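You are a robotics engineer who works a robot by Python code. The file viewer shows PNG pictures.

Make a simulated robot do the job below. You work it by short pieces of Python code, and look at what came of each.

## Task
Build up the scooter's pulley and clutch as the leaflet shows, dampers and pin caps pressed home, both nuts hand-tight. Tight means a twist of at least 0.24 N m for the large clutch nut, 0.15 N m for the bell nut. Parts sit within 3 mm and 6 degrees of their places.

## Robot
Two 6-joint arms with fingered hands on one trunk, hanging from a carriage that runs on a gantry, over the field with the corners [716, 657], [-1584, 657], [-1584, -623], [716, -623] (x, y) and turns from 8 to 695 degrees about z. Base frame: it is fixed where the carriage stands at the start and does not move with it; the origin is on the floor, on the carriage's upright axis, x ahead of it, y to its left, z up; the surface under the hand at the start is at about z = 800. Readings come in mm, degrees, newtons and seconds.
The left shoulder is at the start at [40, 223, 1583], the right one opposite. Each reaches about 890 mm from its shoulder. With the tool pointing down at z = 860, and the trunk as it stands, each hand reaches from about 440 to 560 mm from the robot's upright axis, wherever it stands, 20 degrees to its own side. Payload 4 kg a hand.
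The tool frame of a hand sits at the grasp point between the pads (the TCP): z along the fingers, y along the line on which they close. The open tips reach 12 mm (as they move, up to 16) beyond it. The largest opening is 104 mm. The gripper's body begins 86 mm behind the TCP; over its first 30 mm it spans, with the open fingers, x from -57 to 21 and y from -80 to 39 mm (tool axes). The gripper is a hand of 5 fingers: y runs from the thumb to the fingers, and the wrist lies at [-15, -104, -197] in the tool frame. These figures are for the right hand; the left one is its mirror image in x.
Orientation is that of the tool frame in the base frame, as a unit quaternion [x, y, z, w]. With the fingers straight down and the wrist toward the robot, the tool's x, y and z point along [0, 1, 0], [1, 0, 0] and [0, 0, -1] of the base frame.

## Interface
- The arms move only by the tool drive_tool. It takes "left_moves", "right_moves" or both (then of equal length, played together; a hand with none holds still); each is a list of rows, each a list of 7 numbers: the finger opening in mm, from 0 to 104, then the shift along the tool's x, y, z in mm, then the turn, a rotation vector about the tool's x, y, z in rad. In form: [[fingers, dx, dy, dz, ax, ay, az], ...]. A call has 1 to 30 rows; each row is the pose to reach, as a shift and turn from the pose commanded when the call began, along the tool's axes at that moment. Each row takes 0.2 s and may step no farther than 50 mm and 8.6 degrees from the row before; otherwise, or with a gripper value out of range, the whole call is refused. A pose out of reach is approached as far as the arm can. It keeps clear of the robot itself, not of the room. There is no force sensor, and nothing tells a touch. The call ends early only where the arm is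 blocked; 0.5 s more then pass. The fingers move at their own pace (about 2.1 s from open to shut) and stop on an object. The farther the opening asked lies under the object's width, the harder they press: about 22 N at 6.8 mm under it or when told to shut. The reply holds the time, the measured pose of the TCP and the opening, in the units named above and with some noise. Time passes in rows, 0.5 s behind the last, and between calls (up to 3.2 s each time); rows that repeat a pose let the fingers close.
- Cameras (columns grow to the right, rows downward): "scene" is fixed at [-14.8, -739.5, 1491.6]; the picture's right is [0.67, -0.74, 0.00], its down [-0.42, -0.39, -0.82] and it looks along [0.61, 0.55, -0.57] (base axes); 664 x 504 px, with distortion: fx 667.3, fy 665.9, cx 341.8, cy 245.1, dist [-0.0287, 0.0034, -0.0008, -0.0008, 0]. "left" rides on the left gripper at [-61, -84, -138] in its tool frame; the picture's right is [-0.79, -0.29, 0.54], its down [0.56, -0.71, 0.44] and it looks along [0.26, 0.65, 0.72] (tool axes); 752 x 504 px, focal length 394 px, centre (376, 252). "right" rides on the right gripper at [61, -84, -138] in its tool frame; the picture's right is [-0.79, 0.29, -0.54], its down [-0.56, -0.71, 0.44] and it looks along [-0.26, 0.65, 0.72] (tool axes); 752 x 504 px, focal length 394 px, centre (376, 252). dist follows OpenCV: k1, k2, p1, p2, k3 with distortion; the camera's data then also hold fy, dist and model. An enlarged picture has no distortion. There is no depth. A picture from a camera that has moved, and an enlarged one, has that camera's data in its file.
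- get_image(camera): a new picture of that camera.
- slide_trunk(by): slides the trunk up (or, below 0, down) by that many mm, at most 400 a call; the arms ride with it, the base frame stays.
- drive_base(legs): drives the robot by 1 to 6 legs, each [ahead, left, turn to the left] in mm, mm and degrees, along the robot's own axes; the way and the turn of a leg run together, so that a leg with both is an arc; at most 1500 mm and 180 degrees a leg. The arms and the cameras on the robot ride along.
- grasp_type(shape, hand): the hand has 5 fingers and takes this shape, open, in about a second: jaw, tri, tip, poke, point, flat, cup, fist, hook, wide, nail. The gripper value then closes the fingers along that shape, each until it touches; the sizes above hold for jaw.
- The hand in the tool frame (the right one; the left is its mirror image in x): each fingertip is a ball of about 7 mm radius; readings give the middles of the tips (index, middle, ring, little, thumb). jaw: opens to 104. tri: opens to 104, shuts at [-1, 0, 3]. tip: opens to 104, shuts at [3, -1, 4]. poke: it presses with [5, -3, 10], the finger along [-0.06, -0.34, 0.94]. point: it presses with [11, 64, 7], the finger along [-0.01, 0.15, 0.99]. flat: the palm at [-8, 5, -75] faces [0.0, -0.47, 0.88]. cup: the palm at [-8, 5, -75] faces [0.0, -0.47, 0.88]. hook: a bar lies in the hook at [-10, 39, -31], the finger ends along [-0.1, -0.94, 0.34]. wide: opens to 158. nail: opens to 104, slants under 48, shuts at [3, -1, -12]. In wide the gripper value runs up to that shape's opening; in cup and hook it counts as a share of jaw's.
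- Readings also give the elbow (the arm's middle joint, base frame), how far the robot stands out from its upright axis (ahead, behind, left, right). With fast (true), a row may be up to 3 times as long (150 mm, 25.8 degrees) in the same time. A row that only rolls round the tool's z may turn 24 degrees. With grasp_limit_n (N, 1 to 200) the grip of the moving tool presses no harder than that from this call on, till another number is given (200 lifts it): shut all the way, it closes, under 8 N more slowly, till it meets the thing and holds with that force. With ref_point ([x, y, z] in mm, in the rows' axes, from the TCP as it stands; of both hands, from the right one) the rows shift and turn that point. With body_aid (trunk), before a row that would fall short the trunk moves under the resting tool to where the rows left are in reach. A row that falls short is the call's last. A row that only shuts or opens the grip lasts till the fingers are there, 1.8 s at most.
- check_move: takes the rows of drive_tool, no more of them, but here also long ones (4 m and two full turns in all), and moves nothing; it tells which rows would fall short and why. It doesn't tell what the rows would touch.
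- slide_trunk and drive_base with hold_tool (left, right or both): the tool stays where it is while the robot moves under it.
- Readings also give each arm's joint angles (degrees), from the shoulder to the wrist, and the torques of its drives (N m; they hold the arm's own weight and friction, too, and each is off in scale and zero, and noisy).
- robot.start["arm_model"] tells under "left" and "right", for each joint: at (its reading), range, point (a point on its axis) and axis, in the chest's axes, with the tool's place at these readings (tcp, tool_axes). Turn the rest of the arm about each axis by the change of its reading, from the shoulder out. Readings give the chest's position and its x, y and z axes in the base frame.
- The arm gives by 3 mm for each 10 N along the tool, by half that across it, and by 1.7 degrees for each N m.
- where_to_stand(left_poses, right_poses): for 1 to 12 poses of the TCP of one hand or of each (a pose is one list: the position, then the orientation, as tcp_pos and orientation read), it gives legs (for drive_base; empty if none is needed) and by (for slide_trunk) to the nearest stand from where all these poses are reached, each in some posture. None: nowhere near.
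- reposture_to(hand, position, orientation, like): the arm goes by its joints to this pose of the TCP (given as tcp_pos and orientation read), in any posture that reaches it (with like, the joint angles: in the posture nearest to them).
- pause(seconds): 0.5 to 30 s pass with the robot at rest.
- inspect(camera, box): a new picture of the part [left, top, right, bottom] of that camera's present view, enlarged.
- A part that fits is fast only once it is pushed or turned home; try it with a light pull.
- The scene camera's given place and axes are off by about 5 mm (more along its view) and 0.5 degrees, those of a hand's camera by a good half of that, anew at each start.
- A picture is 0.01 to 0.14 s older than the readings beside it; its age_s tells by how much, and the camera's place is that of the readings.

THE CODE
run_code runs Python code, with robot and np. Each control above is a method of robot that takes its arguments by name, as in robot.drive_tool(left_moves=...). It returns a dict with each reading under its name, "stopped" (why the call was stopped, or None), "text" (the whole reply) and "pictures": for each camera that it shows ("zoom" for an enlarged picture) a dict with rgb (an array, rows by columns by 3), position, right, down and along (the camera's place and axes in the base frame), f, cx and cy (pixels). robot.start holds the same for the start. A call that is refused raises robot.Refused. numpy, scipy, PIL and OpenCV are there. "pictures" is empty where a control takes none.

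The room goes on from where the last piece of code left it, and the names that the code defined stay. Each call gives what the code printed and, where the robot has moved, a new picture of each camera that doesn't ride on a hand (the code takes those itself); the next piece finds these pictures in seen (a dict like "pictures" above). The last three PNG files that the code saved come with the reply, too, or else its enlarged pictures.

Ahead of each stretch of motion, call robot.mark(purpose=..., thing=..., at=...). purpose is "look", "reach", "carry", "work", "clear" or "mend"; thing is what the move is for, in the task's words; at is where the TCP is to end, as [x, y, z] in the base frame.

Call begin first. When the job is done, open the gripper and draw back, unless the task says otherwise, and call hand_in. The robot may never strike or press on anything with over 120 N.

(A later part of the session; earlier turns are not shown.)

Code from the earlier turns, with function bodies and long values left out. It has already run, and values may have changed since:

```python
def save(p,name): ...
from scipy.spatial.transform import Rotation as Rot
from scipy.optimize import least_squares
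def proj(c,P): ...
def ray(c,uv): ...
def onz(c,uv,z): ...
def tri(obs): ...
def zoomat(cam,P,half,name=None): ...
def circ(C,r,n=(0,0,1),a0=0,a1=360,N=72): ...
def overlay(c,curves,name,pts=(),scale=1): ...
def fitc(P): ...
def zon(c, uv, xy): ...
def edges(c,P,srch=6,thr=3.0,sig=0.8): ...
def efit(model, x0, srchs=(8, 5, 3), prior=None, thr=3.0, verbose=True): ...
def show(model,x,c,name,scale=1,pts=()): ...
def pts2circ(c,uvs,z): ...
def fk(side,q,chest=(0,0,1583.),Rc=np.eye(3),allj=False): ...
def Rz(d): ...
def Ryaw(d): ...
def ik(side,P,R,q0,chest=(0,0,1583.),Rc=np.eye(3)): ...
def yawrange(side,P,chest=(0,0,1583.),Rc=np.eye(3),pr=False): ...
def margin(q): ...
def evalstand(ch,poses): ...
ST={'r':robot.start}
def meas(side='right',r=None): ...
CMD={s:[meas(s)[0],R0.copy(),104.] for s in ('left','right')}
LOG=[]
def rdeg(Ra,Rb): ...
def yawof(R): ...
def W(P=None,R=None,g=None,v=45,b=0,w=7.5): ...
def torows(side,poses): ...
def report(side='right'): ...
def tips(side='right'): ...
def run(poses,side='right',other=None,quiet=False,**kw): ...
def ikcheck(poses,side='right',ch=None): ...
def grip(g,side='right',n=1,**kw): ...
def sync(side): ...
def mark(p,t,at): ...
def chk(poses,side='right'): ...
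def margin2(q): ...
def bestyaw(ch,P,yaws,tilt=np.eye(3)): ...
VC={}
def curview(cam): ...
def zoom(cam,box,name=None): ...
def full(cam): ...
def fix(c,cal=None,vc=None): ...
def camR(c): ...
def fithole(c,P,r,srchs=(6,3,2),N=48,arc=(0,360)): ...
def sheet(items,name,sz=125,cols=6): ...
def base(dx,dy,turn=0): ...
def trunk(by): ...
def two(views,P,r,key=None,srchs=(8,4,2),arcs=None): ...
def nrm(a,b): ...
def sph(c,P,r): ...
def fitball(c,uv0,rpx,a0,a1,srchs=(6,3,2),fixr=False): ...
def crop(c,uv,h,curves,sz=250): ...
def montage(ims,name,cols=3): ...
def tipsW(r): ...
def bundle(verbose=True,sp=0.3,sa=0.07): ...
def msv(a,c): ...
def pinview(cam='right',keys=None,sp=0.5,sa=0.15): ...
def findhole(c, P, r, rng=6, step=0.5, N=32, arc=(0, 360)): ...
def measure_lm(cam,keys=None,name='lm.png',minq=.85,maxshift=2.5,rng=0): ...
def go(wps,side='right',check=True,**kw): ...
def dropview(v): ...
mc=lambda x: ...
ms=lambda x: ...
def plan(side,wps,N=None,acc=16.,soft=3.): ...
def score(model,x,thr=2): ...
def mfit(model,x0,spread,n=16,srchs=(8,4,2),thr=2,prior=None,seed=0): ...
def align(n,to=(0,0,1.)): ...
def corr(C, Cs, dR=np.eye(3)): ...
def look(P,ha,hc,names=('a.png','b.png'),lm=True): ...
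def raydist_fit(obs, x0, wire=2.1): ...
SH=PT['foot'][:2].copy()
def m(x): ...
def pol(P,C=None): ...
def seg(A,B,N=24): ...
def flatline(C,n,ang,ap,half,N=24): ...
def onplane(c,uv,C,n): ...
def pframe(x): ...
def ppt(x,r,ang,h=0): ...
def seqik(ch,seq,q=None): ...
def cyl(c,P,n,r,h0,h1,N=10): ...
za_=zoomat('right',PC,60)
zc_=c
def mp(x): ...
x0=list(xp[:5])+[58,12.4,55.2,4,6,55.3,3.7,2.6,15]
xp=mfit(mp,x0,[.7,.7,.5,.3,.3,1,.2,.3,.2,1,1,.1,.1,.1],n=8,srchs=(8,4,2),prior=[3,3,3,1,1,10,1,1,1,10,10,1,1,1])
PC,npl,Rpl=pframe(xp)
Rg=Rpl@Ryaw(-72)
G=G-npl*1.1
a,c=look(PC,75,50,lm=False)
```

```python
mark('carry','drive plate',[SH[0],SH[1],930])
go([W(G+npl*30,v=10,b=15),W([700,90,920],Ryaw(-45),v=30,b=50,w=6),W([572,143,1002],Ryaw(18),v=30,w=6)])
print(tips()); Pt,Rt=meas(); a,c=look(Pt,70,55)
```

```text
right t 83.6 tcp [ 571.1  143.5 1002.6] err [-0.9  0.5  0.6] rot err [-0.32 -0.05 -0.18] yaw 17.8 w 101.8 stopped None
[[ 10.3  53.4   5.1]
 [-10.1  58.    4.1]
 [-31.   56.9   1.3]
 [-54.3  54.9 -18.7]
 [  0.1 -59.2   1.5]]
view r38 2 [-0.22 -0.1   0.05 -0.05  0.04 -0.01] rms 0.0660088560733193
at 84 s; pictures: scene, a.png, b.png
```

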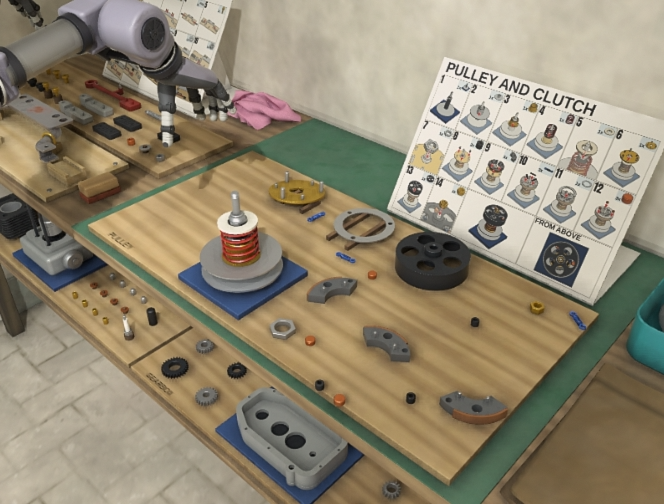

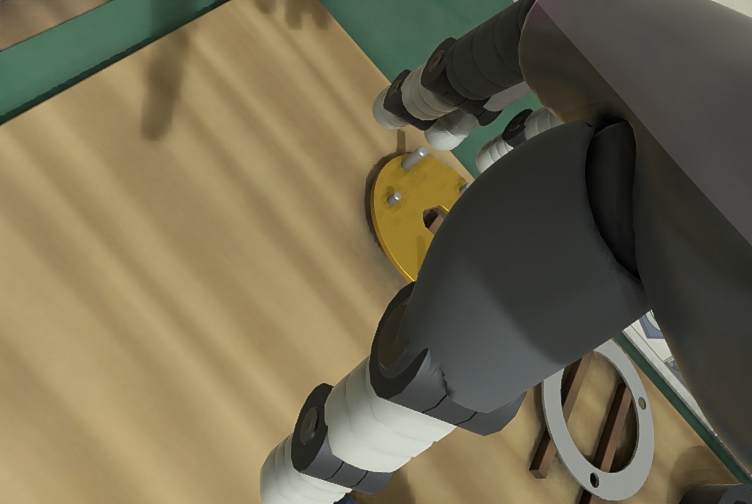

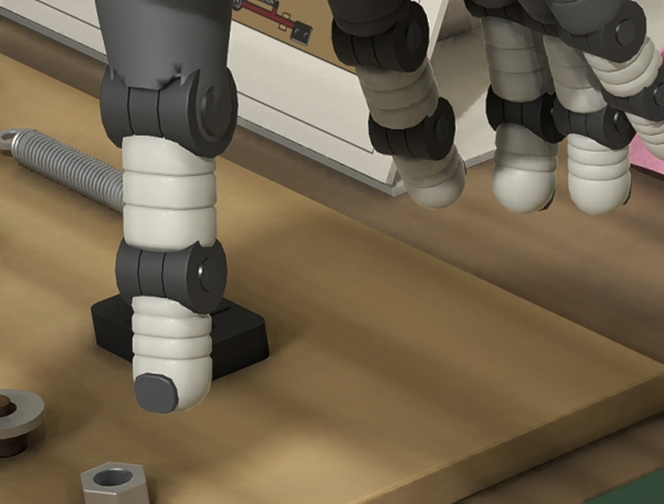

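```python
def mplate(views):
    # views: list of (cam, dict(rimtop arcs, rimbot arcs, tall pins, small pins, hole))
    def m(x):
        C,n,Rn=pframe(x); o=[]; A=x[5]
        for c_,d in views:
            for k in d.get('tall',()): o+=cyl(c_,ppt(x,47,A+6+120*k),n,4,3,19)
            for k in d.get('small',()): o+=cyl(c_,ppt(x,42,A+55+120*k),n,3,1,7,N=6)
            for k in d.get('flats',()): o.append((c_,flatline(C,n,A+120*k,12.68,6)))
            for a0,a1 in d.get('top',()): o.append((c_,circ(C,55,n,a0=a0,a1=a1,N=max(8,int((a1-a0)/2)))))
            for a0,a1 in d.get('bot',()): o.append((c_,circ(C-4.1*n,55,n,a0=a0,a1=a1,N=max(8,int((a1-a0)/2)))))
        return o
    return m
za_=zoomat('right',PC,60); zc_=zoomat('scene',PC,50)
m=mplate([(za_,dict(tall=[0],small=[0],bot=[(100,190)],top=[(40,60)])),(zc_,dict(tall=[0,1,2],small=[0,1,2],top=[(5,50)],bot=[(190,290)]))])
x=mfit(m,list(xp[:5])+[60],[1.5,1.5,.5,.3,.3,3],n=12,srchs=(10,5,2)); show(m,x,za_,'a.png'); show(m,x,zc_,'b.png'); xp2=x
print(measure_lm('scene',keys=['sp1a','sp1b','ringA'],name=None))
```

```text
score 0.50 [755.67  76.56 824.85   8.98   2.82  60.3 ]
  score 0.48 [754.2   74.42 825.28   6.69   4.77  60.64]
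  score 0.48 [754.26  74.81 825.18   6.7    4.62  61.03]
{'sp1a': [-0.0, -0.1], 'sp1b': [0.0, 0.1], 'ringA': [-0.1, 0.0]}
at 84 s; pictures: a.png, b.png
```

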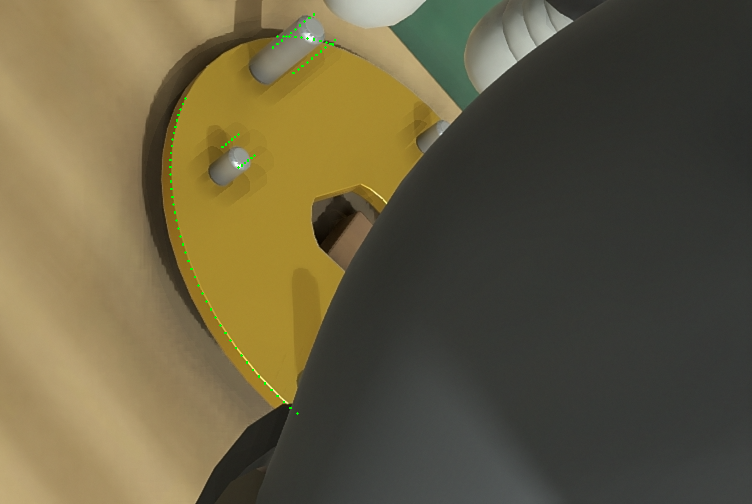

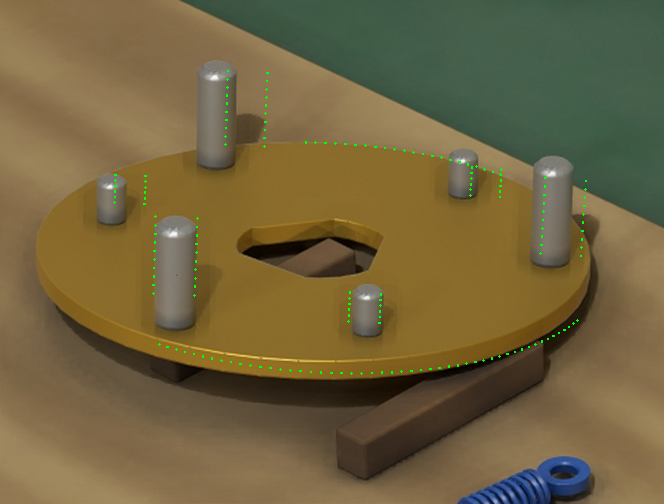

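```python
def pnp(obs,x0,fn,prior=None):
    def res(x):
        o=np.concatenate([proj(fix(c_),fn(x,k))-uv for c_,k,uv in obs])
        return o if prior is None else np.r_[o,(x-x0)/np.array(prior)]
    s=least_squares(res,np.array(x0,float)); print('pnp',s.x,np.round(np.abs(s.fun).max(),1)); return s.x
def pinfn(x,k):
    t,i,h=k; return ppt(x,47,x[5]+6+120*i,h) if t=='t' else ppt(x,42,x[5]+55+120*i,h)
x=pnp([(zc_,('t',0,0),(216,161)),(zc_,('t',1,0),(175,321)),(zc_,('t',2,0),(551,258)),(zc_,('s',0,0),(112,218)),(zc_,('s',1,0),(367,329)),(zc_,('s',2,0),(463,192)),(za_,('t',0,0),(264,70)),(za_,('s',0,0),(222,173))],list(xp[:5])+[64],pinfn)
x=mfit(m,x,[.5,.5,.5,.3,.3,.5],n=6,srchs=(5,3,2)); show(m,x,za_,'a.png'); show(m,x,zc_,'b.png'); xp2=x
```

```text
pnp [753.16  77.29 825.5    7.4    2.95  64.55] 2.3
  score 0.78 [753.23  77.72 825.36   7.35   2.66  64.69]
  score 0.78 [753.1   77.64 825.1    7.81   2.89  64.68]
  score 0.78 [753.1   77.64 825.1    7.81   2.9   64.68]
at 84 s; pictures: a.png, b.png
```

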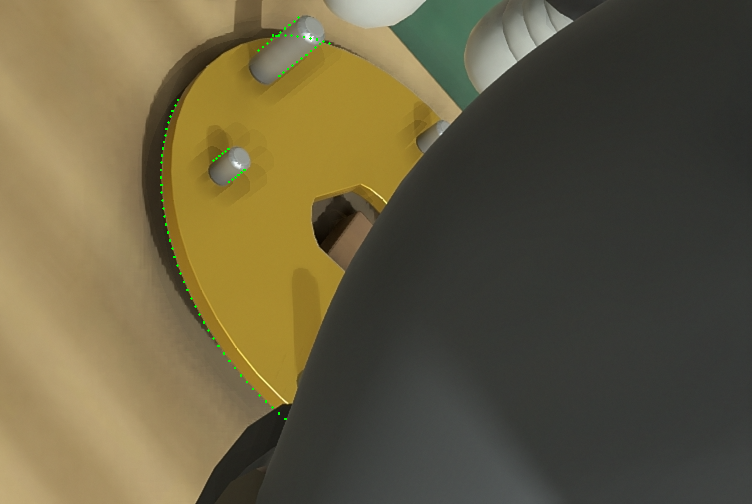

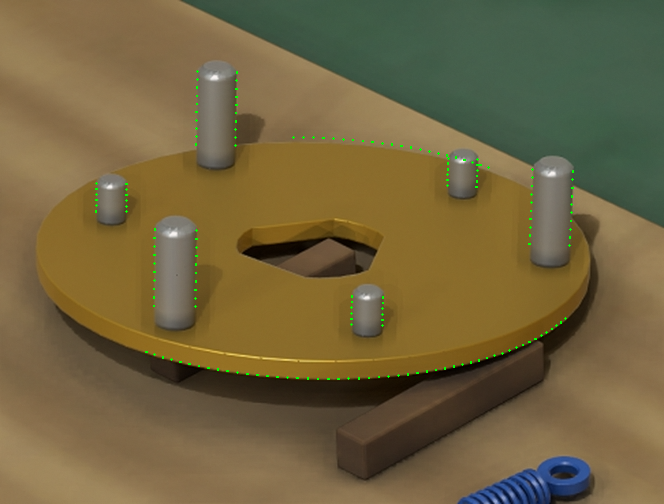

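```python
xp2=np.array([753.1,77.64,825.1,7.81,2.9,64.68]); PC,npl,Rpl=pframe(xp2)
Rg=Rpl@Ryaw(-66)@Rot.from_euler('x',-0.75,degrees=True).as_matrix()
G=PC+npl*(-2+1.6)-Rg[:,0]*0.0-np.array([.4,.25,.25])
mark('mend','drive plate',G)
go([W([700,95,925],Ryaw(-45),g=122,v=40,b=50),W(G+npl*40,Rg,g=124,v=25,b=15),W(G+npl*12,g=122,v=12),W(G,g=121,v=5)])
a,c=look(PC,75,50,lm=False); print((tipsW(ST['r'])-PC)@npl)
m=mplate([(a,dict(tall=[0],small=[2],flats=[0,1,2],bot=[(30,100)],top=[(-40,-10)])),(c,dict(tall=[0,1],small=[0],bot=[(190,250)]))])
x=mfit(m,xp2,[1,1,.5,.3,.3,.5],n=6,srchs=(6,3,2)); Pt,Rt=meas(); print('centre in tool',Rt.T@(x[:3]-Pt))
```

```text
right t 87.8 tcp [751.8  77.3 824.7] err [-0.85 -0.07  0.25] rot err [-0.07 -0.29  0.16] yaw -65.8 w 119.8 stopped None
[ 2.47  1.4   5.4  21.68  1.09]
  score 0.77 [752.87  77.47 825.57   7.25   2.91  64.75]
  score 0.76 [752.87  77.48 825.58   7.24   2.88  64.75]
  score 0.76 [752.87  77.47 825.56   7.24   2.93  64.75]
centre in tool [ 0.91  0.29 -1.  ]
at 88 s; pictures: scene, a.png, b.png
```

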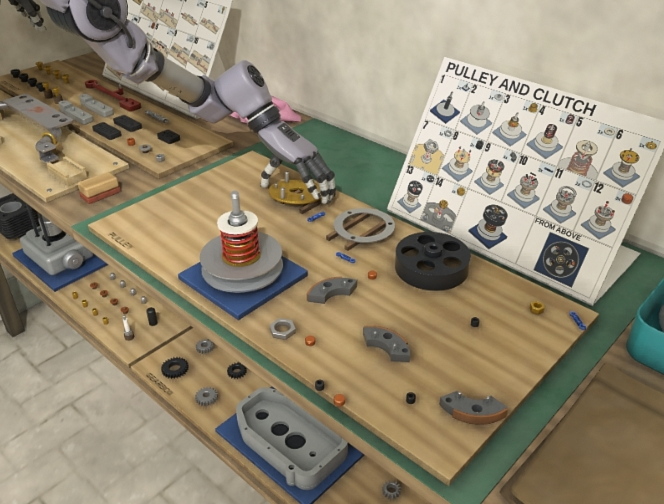

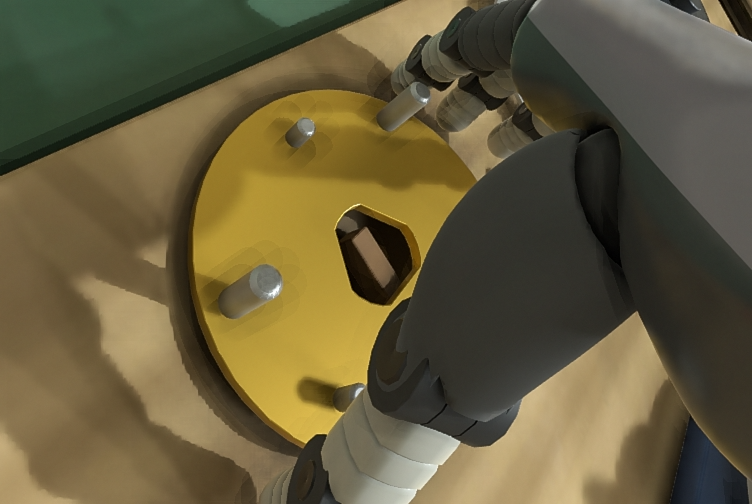

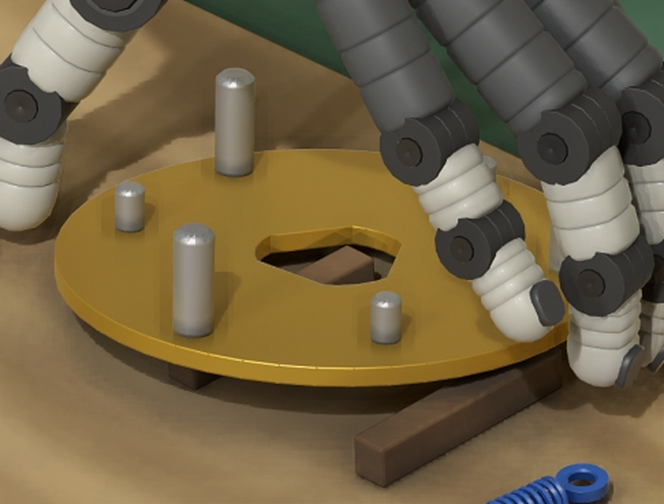

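```python
grip(84,grasp_limit_n=20,n=2); print(tips(),(tipsW(ST['r'])-PC)@npl)
a,c=look(PC,75,50,lm=False)
```

```text
right t 89.3 tcp [754.1  77.7 825.3] err [1.45 0.33 0.85] rot err [ 0.13 -0.13  0.14] yaw -65.8 w 103.8 stopped None
[[ 11.   57.5   3.1]
 [-10.   56.9   4.3]
 [-29.5  50.9   0. ]
 [-52.7  45.9 -13.3]
 [ -1.5 -58.9   2.4]] [-2.02 -3.3   0.87 14.04 -2.79]
at 89 s; pictures: scene, a.png, b.png
```

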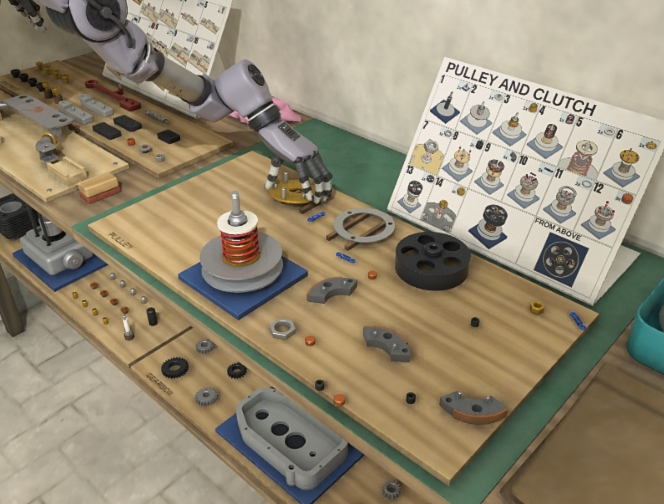

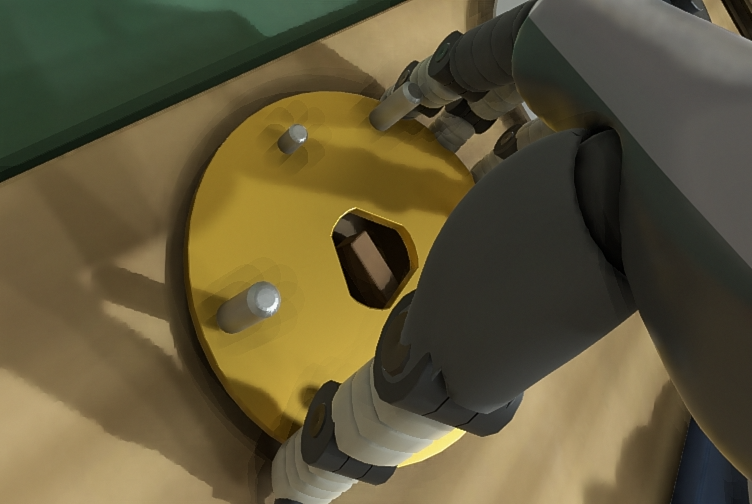

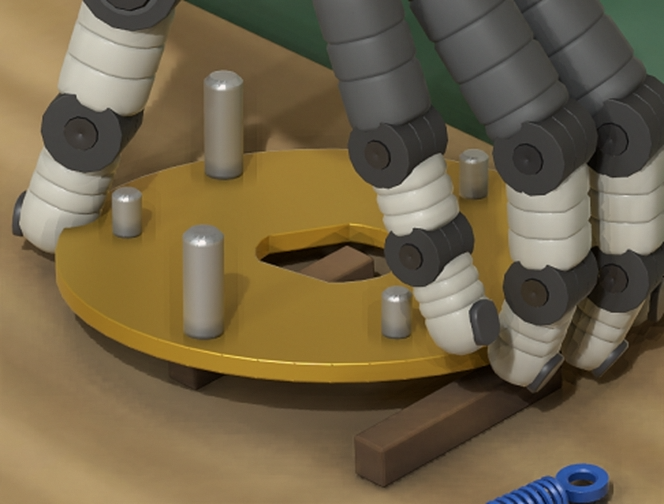

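```python
mark('carry','drive plate',[SH[0],SH[1],930])
go([W(G+npl*30,v=8)]); print(tips())
Pt,Rt=meas(); a,c=look(Pt,75,50)
m=mplate([(a,dict(tall=[0],small=[2],flats=[0,1,2],bot=[(30,100)],top=[(-40,-10)])),(c,dict(tall=[0,1],small=[0],bot=[(190,250)]))])
x=mfit(m,list(Pt+[0,0,1])+[7.5,3,68],[1.5,1.5,1.5,2,2,2],n=16,srchs=(10,5,2)); print('centre in tool',Rt.T@(x[:3]-Pt),Rt.T@nrm(x[3],x[4])); show(m,x,a,'a.png'); show(m,x,c,'b.png')
```

```text
right t 91.0 tcp [756.2  79.2 853.5] err [-0.52  0.33 -0.64] rot err [ 0.02 -0.16  0.15] yaw -65.8 w 83.5 stopped None
[[ 10.   48.7   3.8]
 [-10.   48.7   4. ]
 [-29.7  49.3   0.9]
 [-52.7  45.9 -13.3]
 [ -0.1 -50.    3.3]]
view not pinned {}
  score 0.19 [754.16  77.46 857.57   6.26   2.74  65.49]
  score 0.18 [753.62  76.28 856.64   6.87   4.84  67.33]
  score 0.17 [753.79  76.38 856.7    6.73   4.44  67.72]
centre in tool [-3.12  0.77 -3.67] [-0.02  0.01 -1.  ]
at 91 s; pictures: scene, a.png, b.png
```

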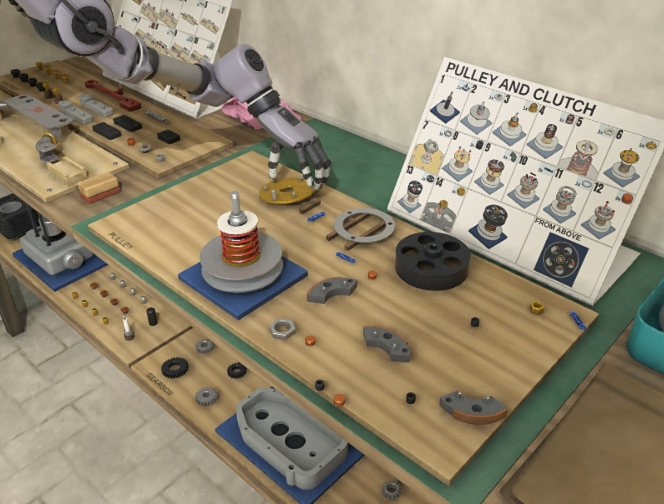

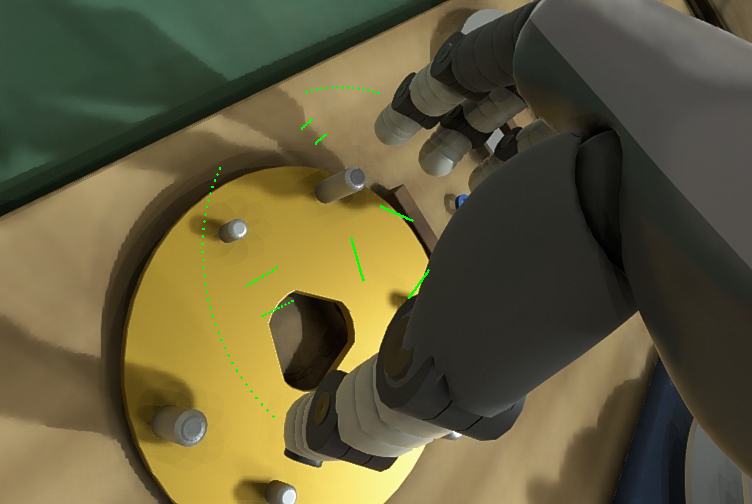

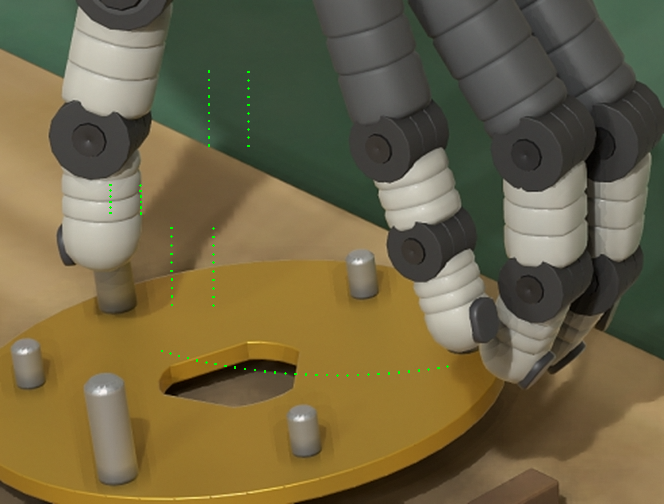

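```python
P0=np.array([745,100,825.]); a=zoomat('right',P0,70,'a.png'); c=zoomat('scene',P0,55,'b.png')
for i in (10,11,40,41,42): print(i,LOG[i]['clock'],LOG[i]['right_tcp_pos'],LOG[i]['right_joint torques']) if i<len(LOG) else None
print(len(LOG),[ (r['clock'],r['right_joint torques']) for r in LOG[-4:]])
```

```text
10 24.8 [511.0, -44.5, 902.9] [1.25, 9.76, 2.05, 7.15, -1.11, 1.11, -0.06]
11 26.8 [511.1, -44.5, 902.6] [-0.68, 7.81, 1.78, 5.79, -0.78, 0.85, -0.01]
40 91.0 [756.2, 79.2, 853.5] [14.9, 0.99, 2.14, 6.06, -1.1, 0.14, 0.03]
41 [(83.6, [2.06, 4.82, 1.94, 7.49, -0.67, 0.9, -0.02]), (87.8, [14.68, 2.02, 2.16, 5.84, -1.07, 0.02, -0.02]), (89.3, [13.69, 2.3, 2.18, 4.78, -0.58, 0.24, -0.15]), (91.0, [14.9, 0.99, 2.14, 6.06, -1.1, 0.14, 0.03])]
at 91 s; pictures: a.png, b.png
```

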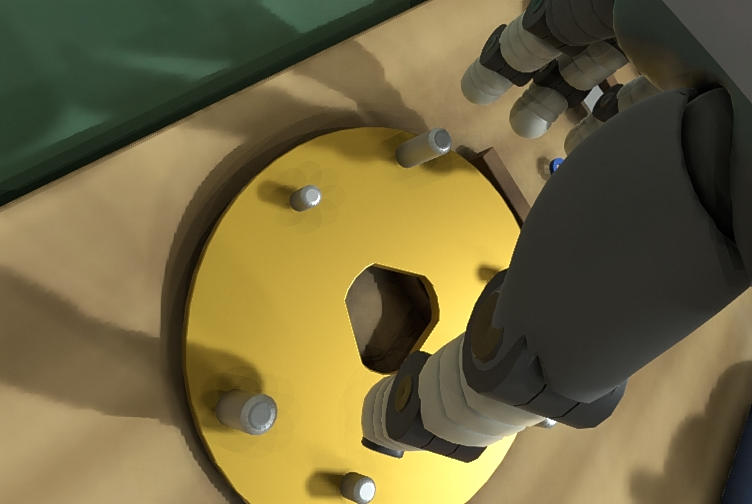

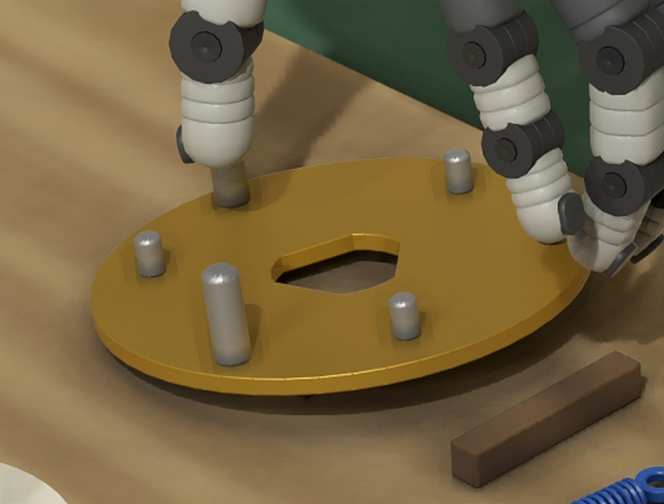

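```python
print(measure_lm('right',name=None,maxshift=4,rng=3,minq=.93))
x=pnp([(c,('t',0,0),(231,199)),(c,('t',1,0),(231,356)),(c,('s',0,0),(150,269)),(c,('s',1,0),(406,331)),(c,('s',2,0),(459,186)),(a,('t',0,0),(238,410)),(a,('t',2,0),(411,153)),(a,('s',2,0),(300,200))],[745,100,825,0,8,70],pinfn)
m=mplate([(a,dict(tall=[0,2],small=[2],flats=[0,2],bot=[(30,90)],top=[(-30,0)])),(c,dict(tall=[1],small=[0,1,2],bot=[(190,290)],top=[(20,60),(100,130)]))])
x=mfit(m,x,[.5,.5,.5,.3,.3,.5],n=6,srchs=(5,3,2)); show(m,x,a,'a.png'); show(m,x,c,'b.png'); xp3=x
C,n,Rn=pframe(x)
for ang in range(0,360,30): print(ang,ppt(x,55,ang,-2))
print([ppt(x,47,x[5]+6+120*k) for k in range(3)],[ppt(x,42,x[5]+55+120*k) for k in range(3)])
print('stick',onz(fix(c),(476,489),815),onz(fix(c),(641,399),815),onz(fix(c),(305,399),815))
```

```text
{}
pnp [741.89  94.71 826.34   0.09   7.78  71.96] 2.8
  score 0.74 [742.36  95.05 825.21   0.25   7.77  71.97]
  score 0.66 [742.24  94.71 823.92  -0.98   6.41  72.17]
  score 0.61 [741.84  94.54 825.7    0.24   7.75  72.15]
0 [797.35  94.77 823.  ]
30 [789.97 122.02 819.31]
60 [769.83 141.97 816.67]
90 [742.33 149.28 815.79]
120 [714.83 141.98 816.91]
150 [694.71 122.04 819.71]
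180 [687.35  94.8  823.47]
210 [694.72  67.55 827.15]
240 [714.86  47.6  829.79]
270 [742.36  40.29 830.67]
300 [769.86  47.58 829.56]
330 [789.99  67.52 826.75]
[array([752.14, 140.6 , 818.96]), array([697.65,  80.7 , 827.36]), array([777.28,  63.87, 829.32])] [array([717.09, 128.31, 820.78]), array([725.94,  56.76, 830.51]), array([784.04, 100.09, 824.35])]
stick [709.57  20.24 815.  ] [758.56  19.53 815.  ] [710.    72.37 815.  ]
at 91 s; pictures: a.png, b.png
```

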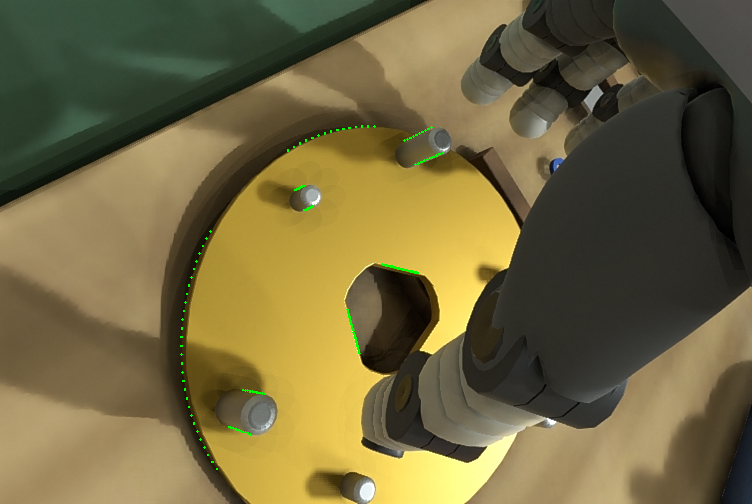

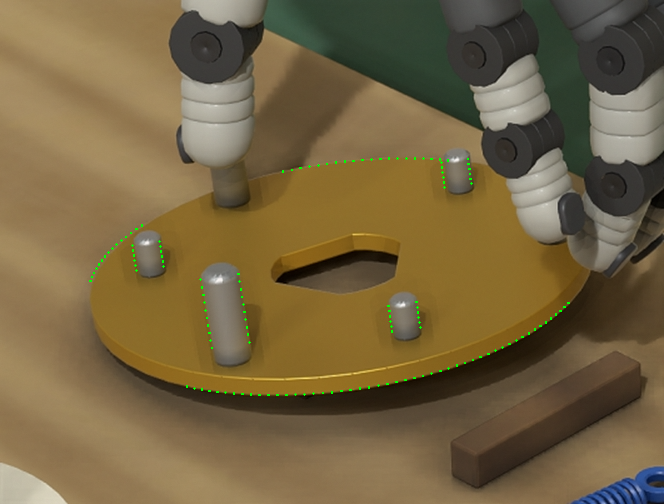

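```python
def gripk(x):
    C,n,Rn=pframe(x); pin=ppt(x,47,x[5]+6,10); u=(C-pin); u[2]=0; u/=np.linalg.norm(u); psi=np.degrees(np.arctan2(u[1],u[0]))+4.6
    R=Ryaw(psi); rim=ppt(x,55,x[5]+186,-2); T=pin-R@np.array([-0.6,-48.5,0]); T[2]=rim[2]-2.7+3.5
    return T,R,psi,pin,rim
xp3=np.array([742.1,94.9,825.6,0.2,7.78,72.0]); T,Rk,psi,pin,rim=gripk(xp3); print(T,psi,pin,rim,Rk.T@(rim-T))
mark('mend','drive plate',T)
ps=plan('right',[W(T+[0,0,36],Rk,g=117,v=15),W(T)]); print(ikcheck(ps),chk(ps))
go([W(T+[0,0,33],Rk,g=117,v=15)])
a,c=look(xp3[:3],70,55)
```

```text
[746.41  93.61 831.74] -97.19695888623842 [751.9  141.8  829.25] [730.67  41.33 830.94] [-9.07 53.84  0.8 ]
([10, 10, 9, 9, 9, 8, 8, 9, 9, np.float64(-0.6), np.float64(-1.4)], array([ 39.55,  -2.  ,   0.  ,   2.31, -46.4 , -58.18, 129.59])) every row is in reach
right t 93.2 tcp [746.8  94.3 865.9] err [0.39 0.69 1.16] rot err [-0.01 -0.11 -0.14] yaw -97.3 w 116.3 stopped None
view r42 3 [ 0.33 -0.74  0.38 -0.09  0.01  0.05] rms 0.04287465610698895
at 93 s; pictures: scene, a.png, b.png
```

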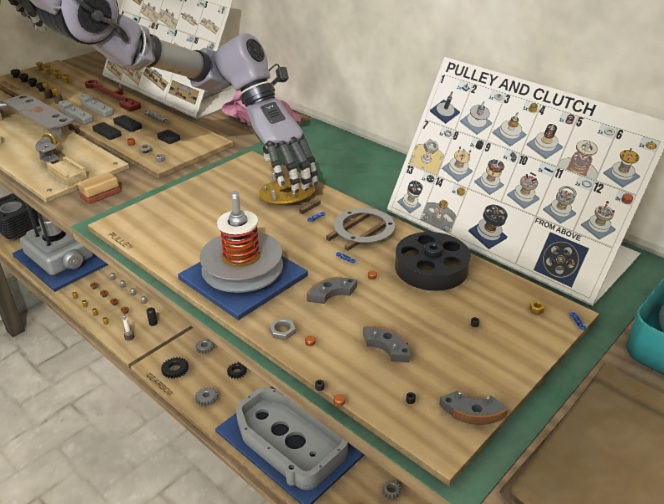

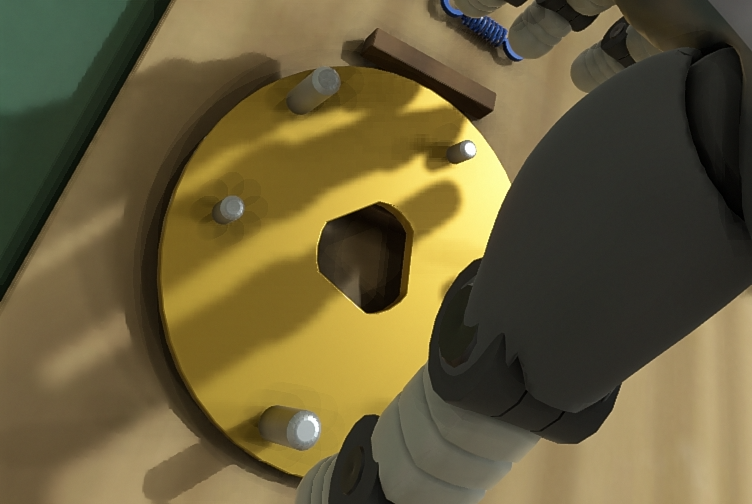

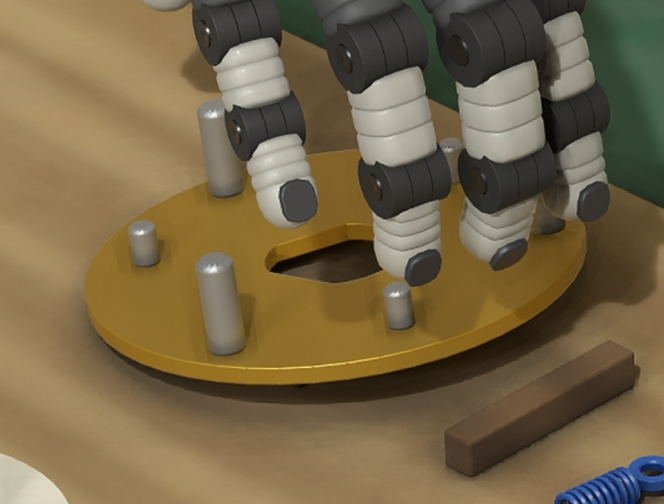

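```python
m=mplate([(a,dict(tall=[0,2],small=[1,2],flats=[0,1,2],bot=[(0,75)],top=[(-125,-85)])),(c,dict(tall=[0,1],small=[0,1],bot=[(190,290)],top=[(100,130)]))])
x=mfit(m,xp3,[.5,.5,.7,.3,.3,.5],n=10,srchs=(6,3,2)); show(m,x,a,'a.png'); show(m,x,c,'b.png'); xp3=x
T,Rk,psi,pin,rim=gripk(xp3); print(T,psi,pin,rim,tips())
def truepose():
    P,R=meas(); q=VC.get(curview('right'))
    if q is None: return P,R
    return P+q[:3],Rot.from_rotvec(np.radians(q[3:])).as_matrix()@R
print(truepose()[0]-CMD['right'][0])
```

```text
score 0.83 [743.39  95.8  824.34   0.33   7.87  71.77]
  score 0.83 [743.39  95.8  824.34   0.33   7.87  71.76]
  score 0.83 [743.4   95.8  824.35   0.31   7.87  71.76]
[747.7   94.5  830.58] -97.4370720153945 [753.38 142.67 827.9 ] [731.75  42.29 829.78] [[ 10.6  65.   -0.9]
 [ -9.5  64.1   0.6]
 [-32.6  64.9  -2.8]
 [-55.6  57.6 -19.8]
 [ -0.1 -65.   -1.9]]
[ 0.72 -0.05  1.54]
at 93 s; pictures: a.png, b.png
```

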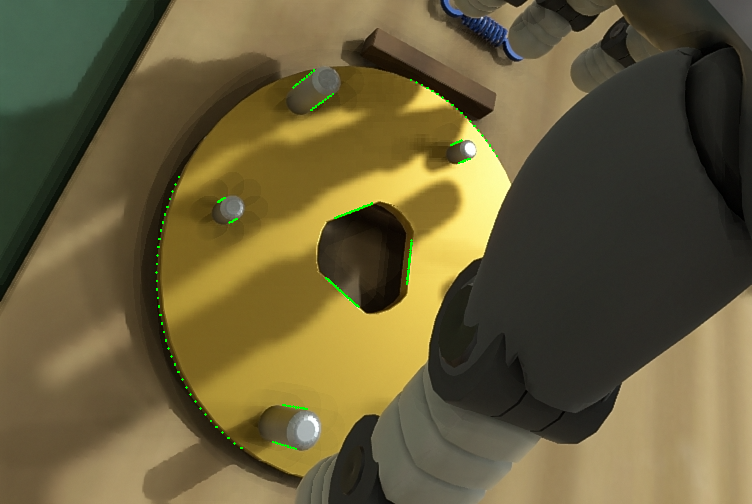

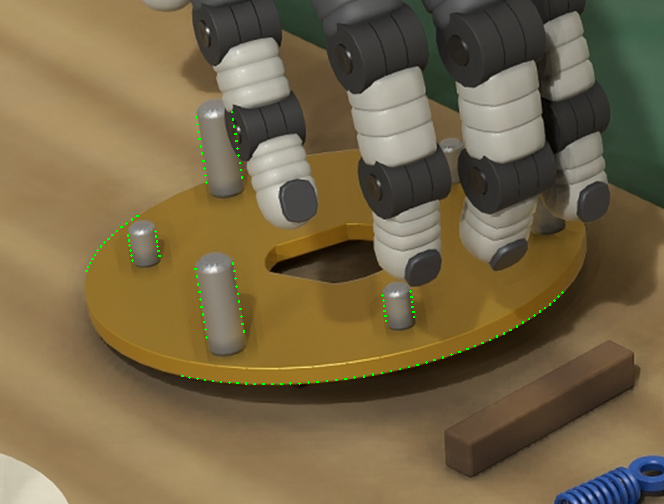

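```python
def trunk(by):
    keep={s:[CMD[s][0].copy(),CMD[s][1].copy()] for s in CMD}
    r=robot.slide_trunk(by=float(by)); ST['r']=r; LOG.append(r)
    for s in CMD: CMD[s][0]=keep[s][0]+[0,0,by]
    print(r['chest position'],r['stopped']); report()
trunk(-20)
G=T-np.array([.6,0,1.0])
go([W(G,Rk,v=6)])
a,c=look(xp3[:3],70,55); Pt,Rt=truepose(); print('pin in tool',Rt.T@(pin-Pt),'rim',Rt.T@(rim-Pt),tips())
```

```text
[241.7, 443.2, 1474.2] None
right t 94.1 tcp [747.4  93.1 844.8] err [ 0.99 -0.51  0.06] rot err [-0.12 -0.11 -0.03] yaw -97.2 w 115.7 stopped None
right t 95.2 tcp [747.9  94.5 830.7] err [0.8  0.   1.12] rot err [-0.24 -0.1   0.21] yaw -97.2 w 116.0 stopped None
view r44 3 [ 1.1   0.12 -0.29  0.09  0.03  0.09] rms 0.04643819892696462
pin in tool [ -1.62 -48.22   2.39] rim [-10.61  54.07   0.74] [[ 10.6  65.   -0.9]
 [ -9.5  65.    0.3]
 [-32.6  64.9  -2.8]
 [-55.5  55.  -19. ]
 [ -0.5 -65.8  -1.9]]
at 95 s; pictures: scene, a.png, b.png
```

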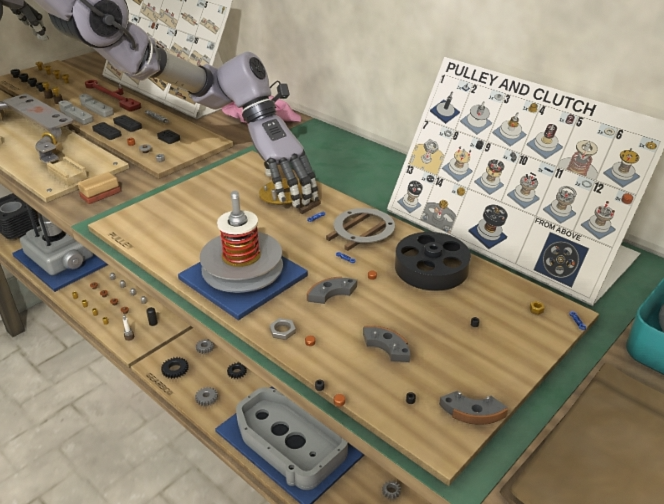

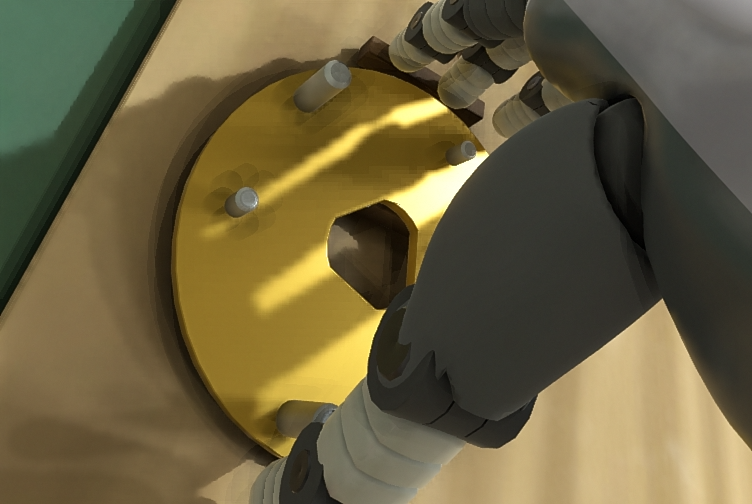

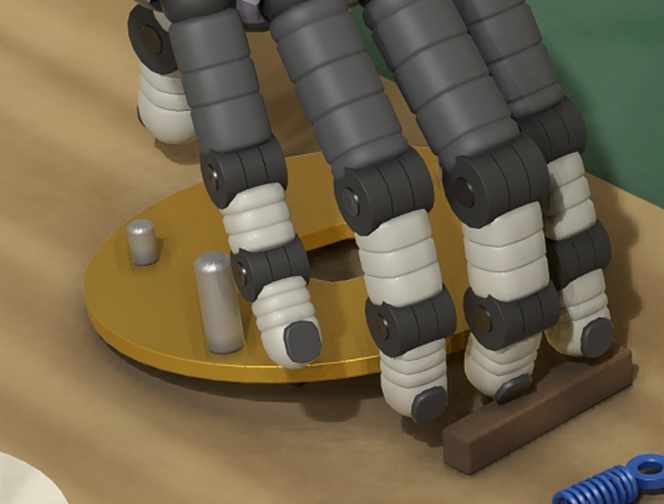

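```python
grip(84,grasp_limit_n=15,n=2); print(tips())
a,c=look(xp3[:3],70,55)
m=mplate([(a,dict(tall=[2],small=[1,2],flats=[0,1,2],bot=[(0,70)],top=[(-70,-50)])),(c,dict(tall=[1],small=[0],bot=[(190,230)],top=[(100,130)]))])
x=mfit(m,xp3,[1.5,1.5,1,1,1,2],n=16,srchs=(8,4,2)); show(m,x,a,'a.png'); show(m,x,c,'b.png'); Pt,Rt=truepose()
print('pin in tool',Rt.T@(ppt(x,47,x[5]+6,10)-Pt),'centre',Rt.T@(x[:3]-Pt))
```

```text
right t 96.5 tcp [751.1  94.6 832.9] err [4.   0.1  3.32] rot err [ 0.55 -0.38  0.1 ] yaw -97.3 w 117.7 stopped None
[[ 11.6  54.7   4.3]
 [ -9.9  56.5   3.6]
 [-29.7  51.3   0.8]
 [-53.6  45.8 -14.1]
 [ -1.6 -63.3  -1. ]]
view r45 3 [ 0.28  0.   -0.32  0.07  0.05  0.09] rms 0.042123538871847895
  score 0.77 [744.18  97.05 824.45   0.5    8.01  72.2 ]
  score 0.77 [744.18  97.05 824.45   0.5    8.02  72.18]
  score 0.77 [744.18  97.05 824.45   0.5    8.01  72.19]
pin in tool [ -3.8  -49.26   5.27] centre [-7.49 -1.43  8.11]
at 96 s; pictures: scene, a.png, b.png
```

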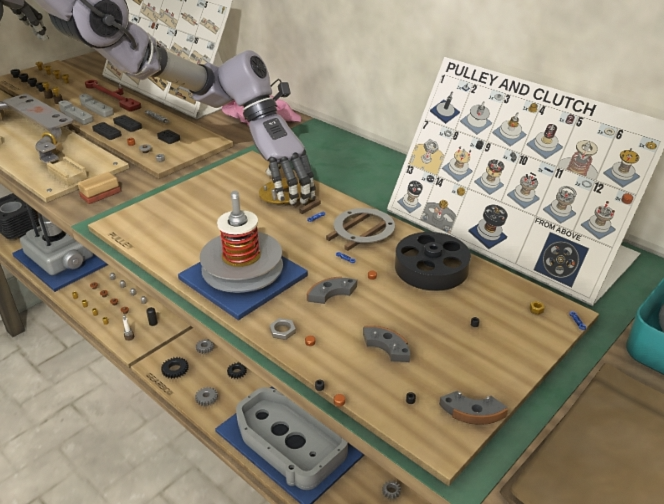

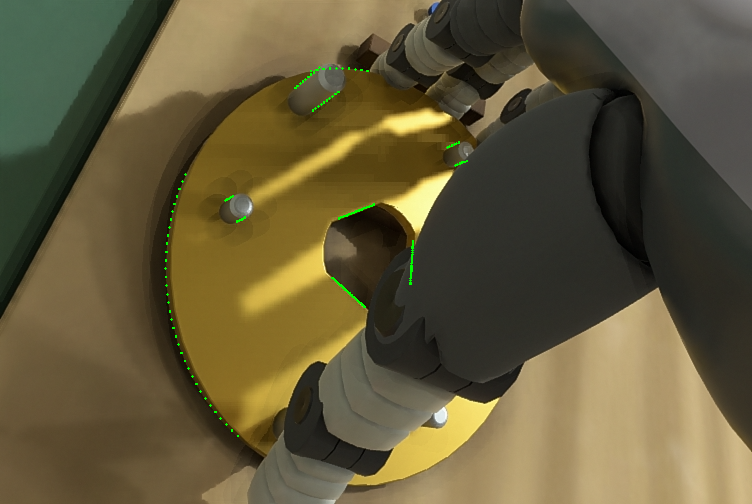

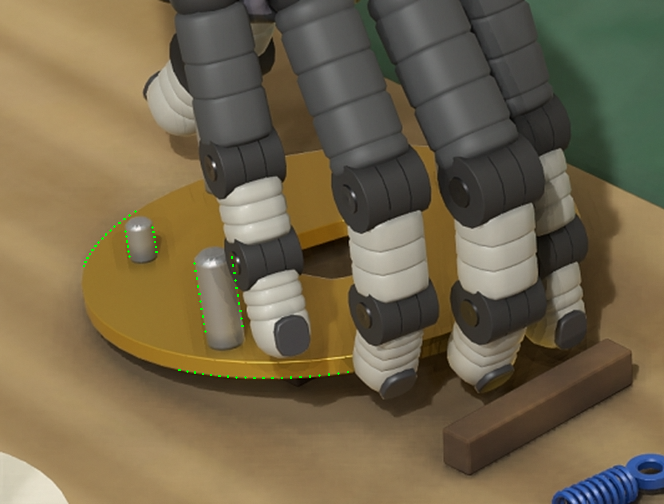

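```python
xp3=x.copy(); C,n,Rn=pframe(xp3)
ptop=ppt(xp3,47,xp3[5]+6,20.5); u=C-ppt(xp3,47,xp3[5]+6,0); psi=np.degrees(np.arctan2(u[1],u[0]))+4.6
Rk=Ryaw(psi)@Rot.from_euler('x',-3.6,degrees=True).as_matrix()
T=ptop-Rk@np.array([0.3,-46.5,-15.5]); rim=ppt(xp3,55,xp3[5]+186,-2)
print(T,psi,'rim in tool',Rk.T@(rim-T),'thumb',T+Rk@[0,-61.5,.3],'middle',T+Rk@[-10,60,2])
grip(122)
G=T-np.array([1.5,0,.8])
go([W(G,Rk,v=3)])
a,c=look(xp3[:3],70,55); x=mfit(m,xp3,[1,1,.7,.5,.5,1],n=10,srchs=(8,4,2)); Pt,Rt=truepose()
print('pin top in tool',Rt.T@(ppt(x,47,x[5]+6,20.5)-Pt),'rim',Rt.T@(ppt(x,55,x[5]+186,-2)-Pt),tips(),tipsW(ST['r']))
```

```text
[747.64  98.5  825.71] -97.28546352253052 rim in tool [-7.6  56.61 -0.81] thumb [755.42 159.36 821.55] middle [730.11  40.24 827.48]
right t 97.5 tcp [749.4  95.  829.2] err [ 2.3   0.5  -0.38] rot err [ 0.11 -0.12  0.21] yaw -97.2 w 121.7 stopped None
right t 98.8 tcp [751.7  98.1 827.9] err [ 5.56 -0.4   2.99] rot err [ 0.49 -0.15 -0.29] yaw -97.6 w 122.9 stopped None
view r47 3 [ 0.52 -0.23 -0.12  0.08  0.01  0.04] rms 0.04808642214344575
  score 0.77 [744.18  97.05 824.44   0.52   8.01  72.18]
  score 0.77 [744.18  97.04 824.44   0.52   8.    72.17]
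  score 0.77 [744.18  97.05 824.45   0.5    8.02  72.18]
pin top in tool [ -4.5  -46.78 -12.95] rim [-11.99  56.51   0.68] [[ 11.1  58.8   3.8]
 [-10.   60.3   3. ]
 [-30.8  54.3  -0.4]
 [-53.6  45.8 -14.1]
 [ -1.4 -67.2  -4.4]] [[754.94  38.23 827.3 ]
 [733.83  39.57 828.15]
 [714.02  48.43 831.18]
 [692.62  60.59 844.37]
 [759.18 165.04 828.66]]
at 99 s; pictures: scene, a.png, b.png
```

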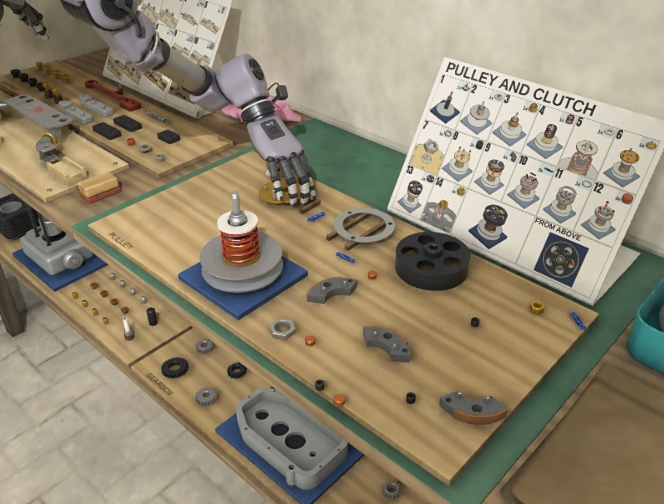

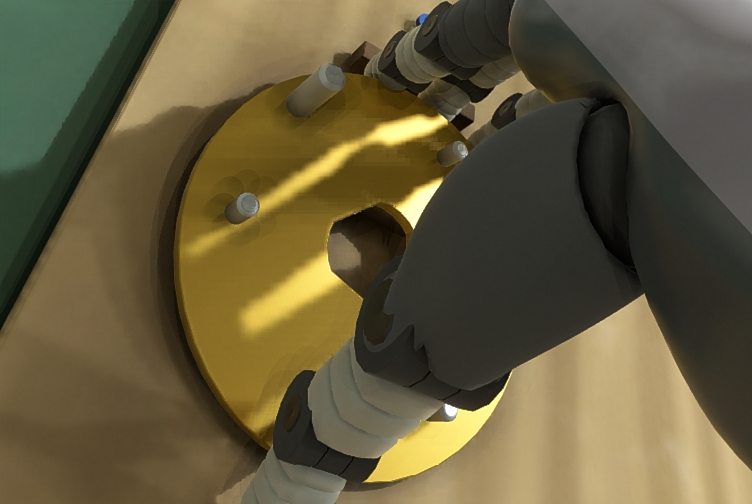

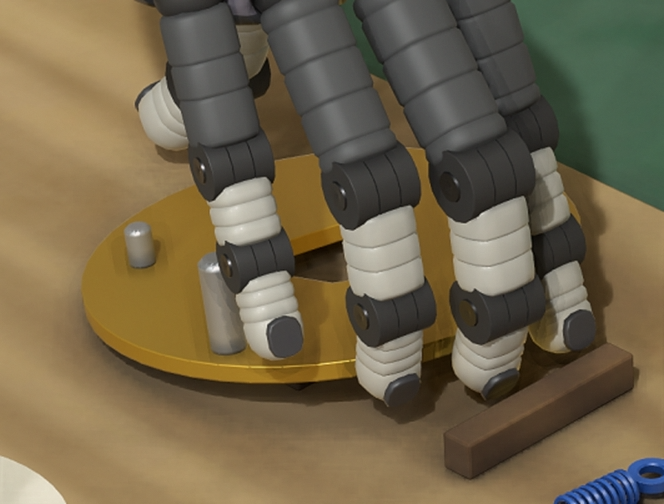

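```python
grip(142); print(tips())
a,c=look(xp3[:3],70,55); x=mfit(m,xp3,[1,1,.7,.5,.5,1],n=8,srchs=(8,4,2)); Pt,Rt=truepose()
print('pin top in tool',Rt.T@(ppt(x,47,x[5]+6,20.5)-Pt),'rim',Rt.T@(ppt(x,55,x[5]+186,-2)-Pt),ST['r']['right_joint angles'])
```

```text
right t 99.9 tcp [745.4  98.8 824.2] err [-0.74  0.3  -0.71] rot err [-0.07  0.12 -0.06] yaw -97.3 w 149.9 stopped None
[[ 13.2  78.4 -10.3]
 [-10.2  78.3  -9. ]
 [-33.   77.7 -11.7]
 [-57.6  70.7 -31.2]
 [  0.2 -85.  -14.2]]
view r48 3 [ 0.13  0.08  0.05 -0.01  0.04 -0.01] rms 0.043393669609669026
  score 0.77 [744.18  97.05 824.44   0.52   8.01  72.18]
  score 0.77 [744.18  97.04 824.44   0.52   8.    72.17]
  score 0.77 [744.18  97.05 824.44   0.52   8.01  72.19]
pin top in tool [  2.36 -46.26 -17.03] rim [-5.4  56.83 -2.14] [35.7, -3.4, 0.0, 11.5, -48.1, -65.5, 127.5]
at 100 s; pictures: scene, a.png, b.png
```

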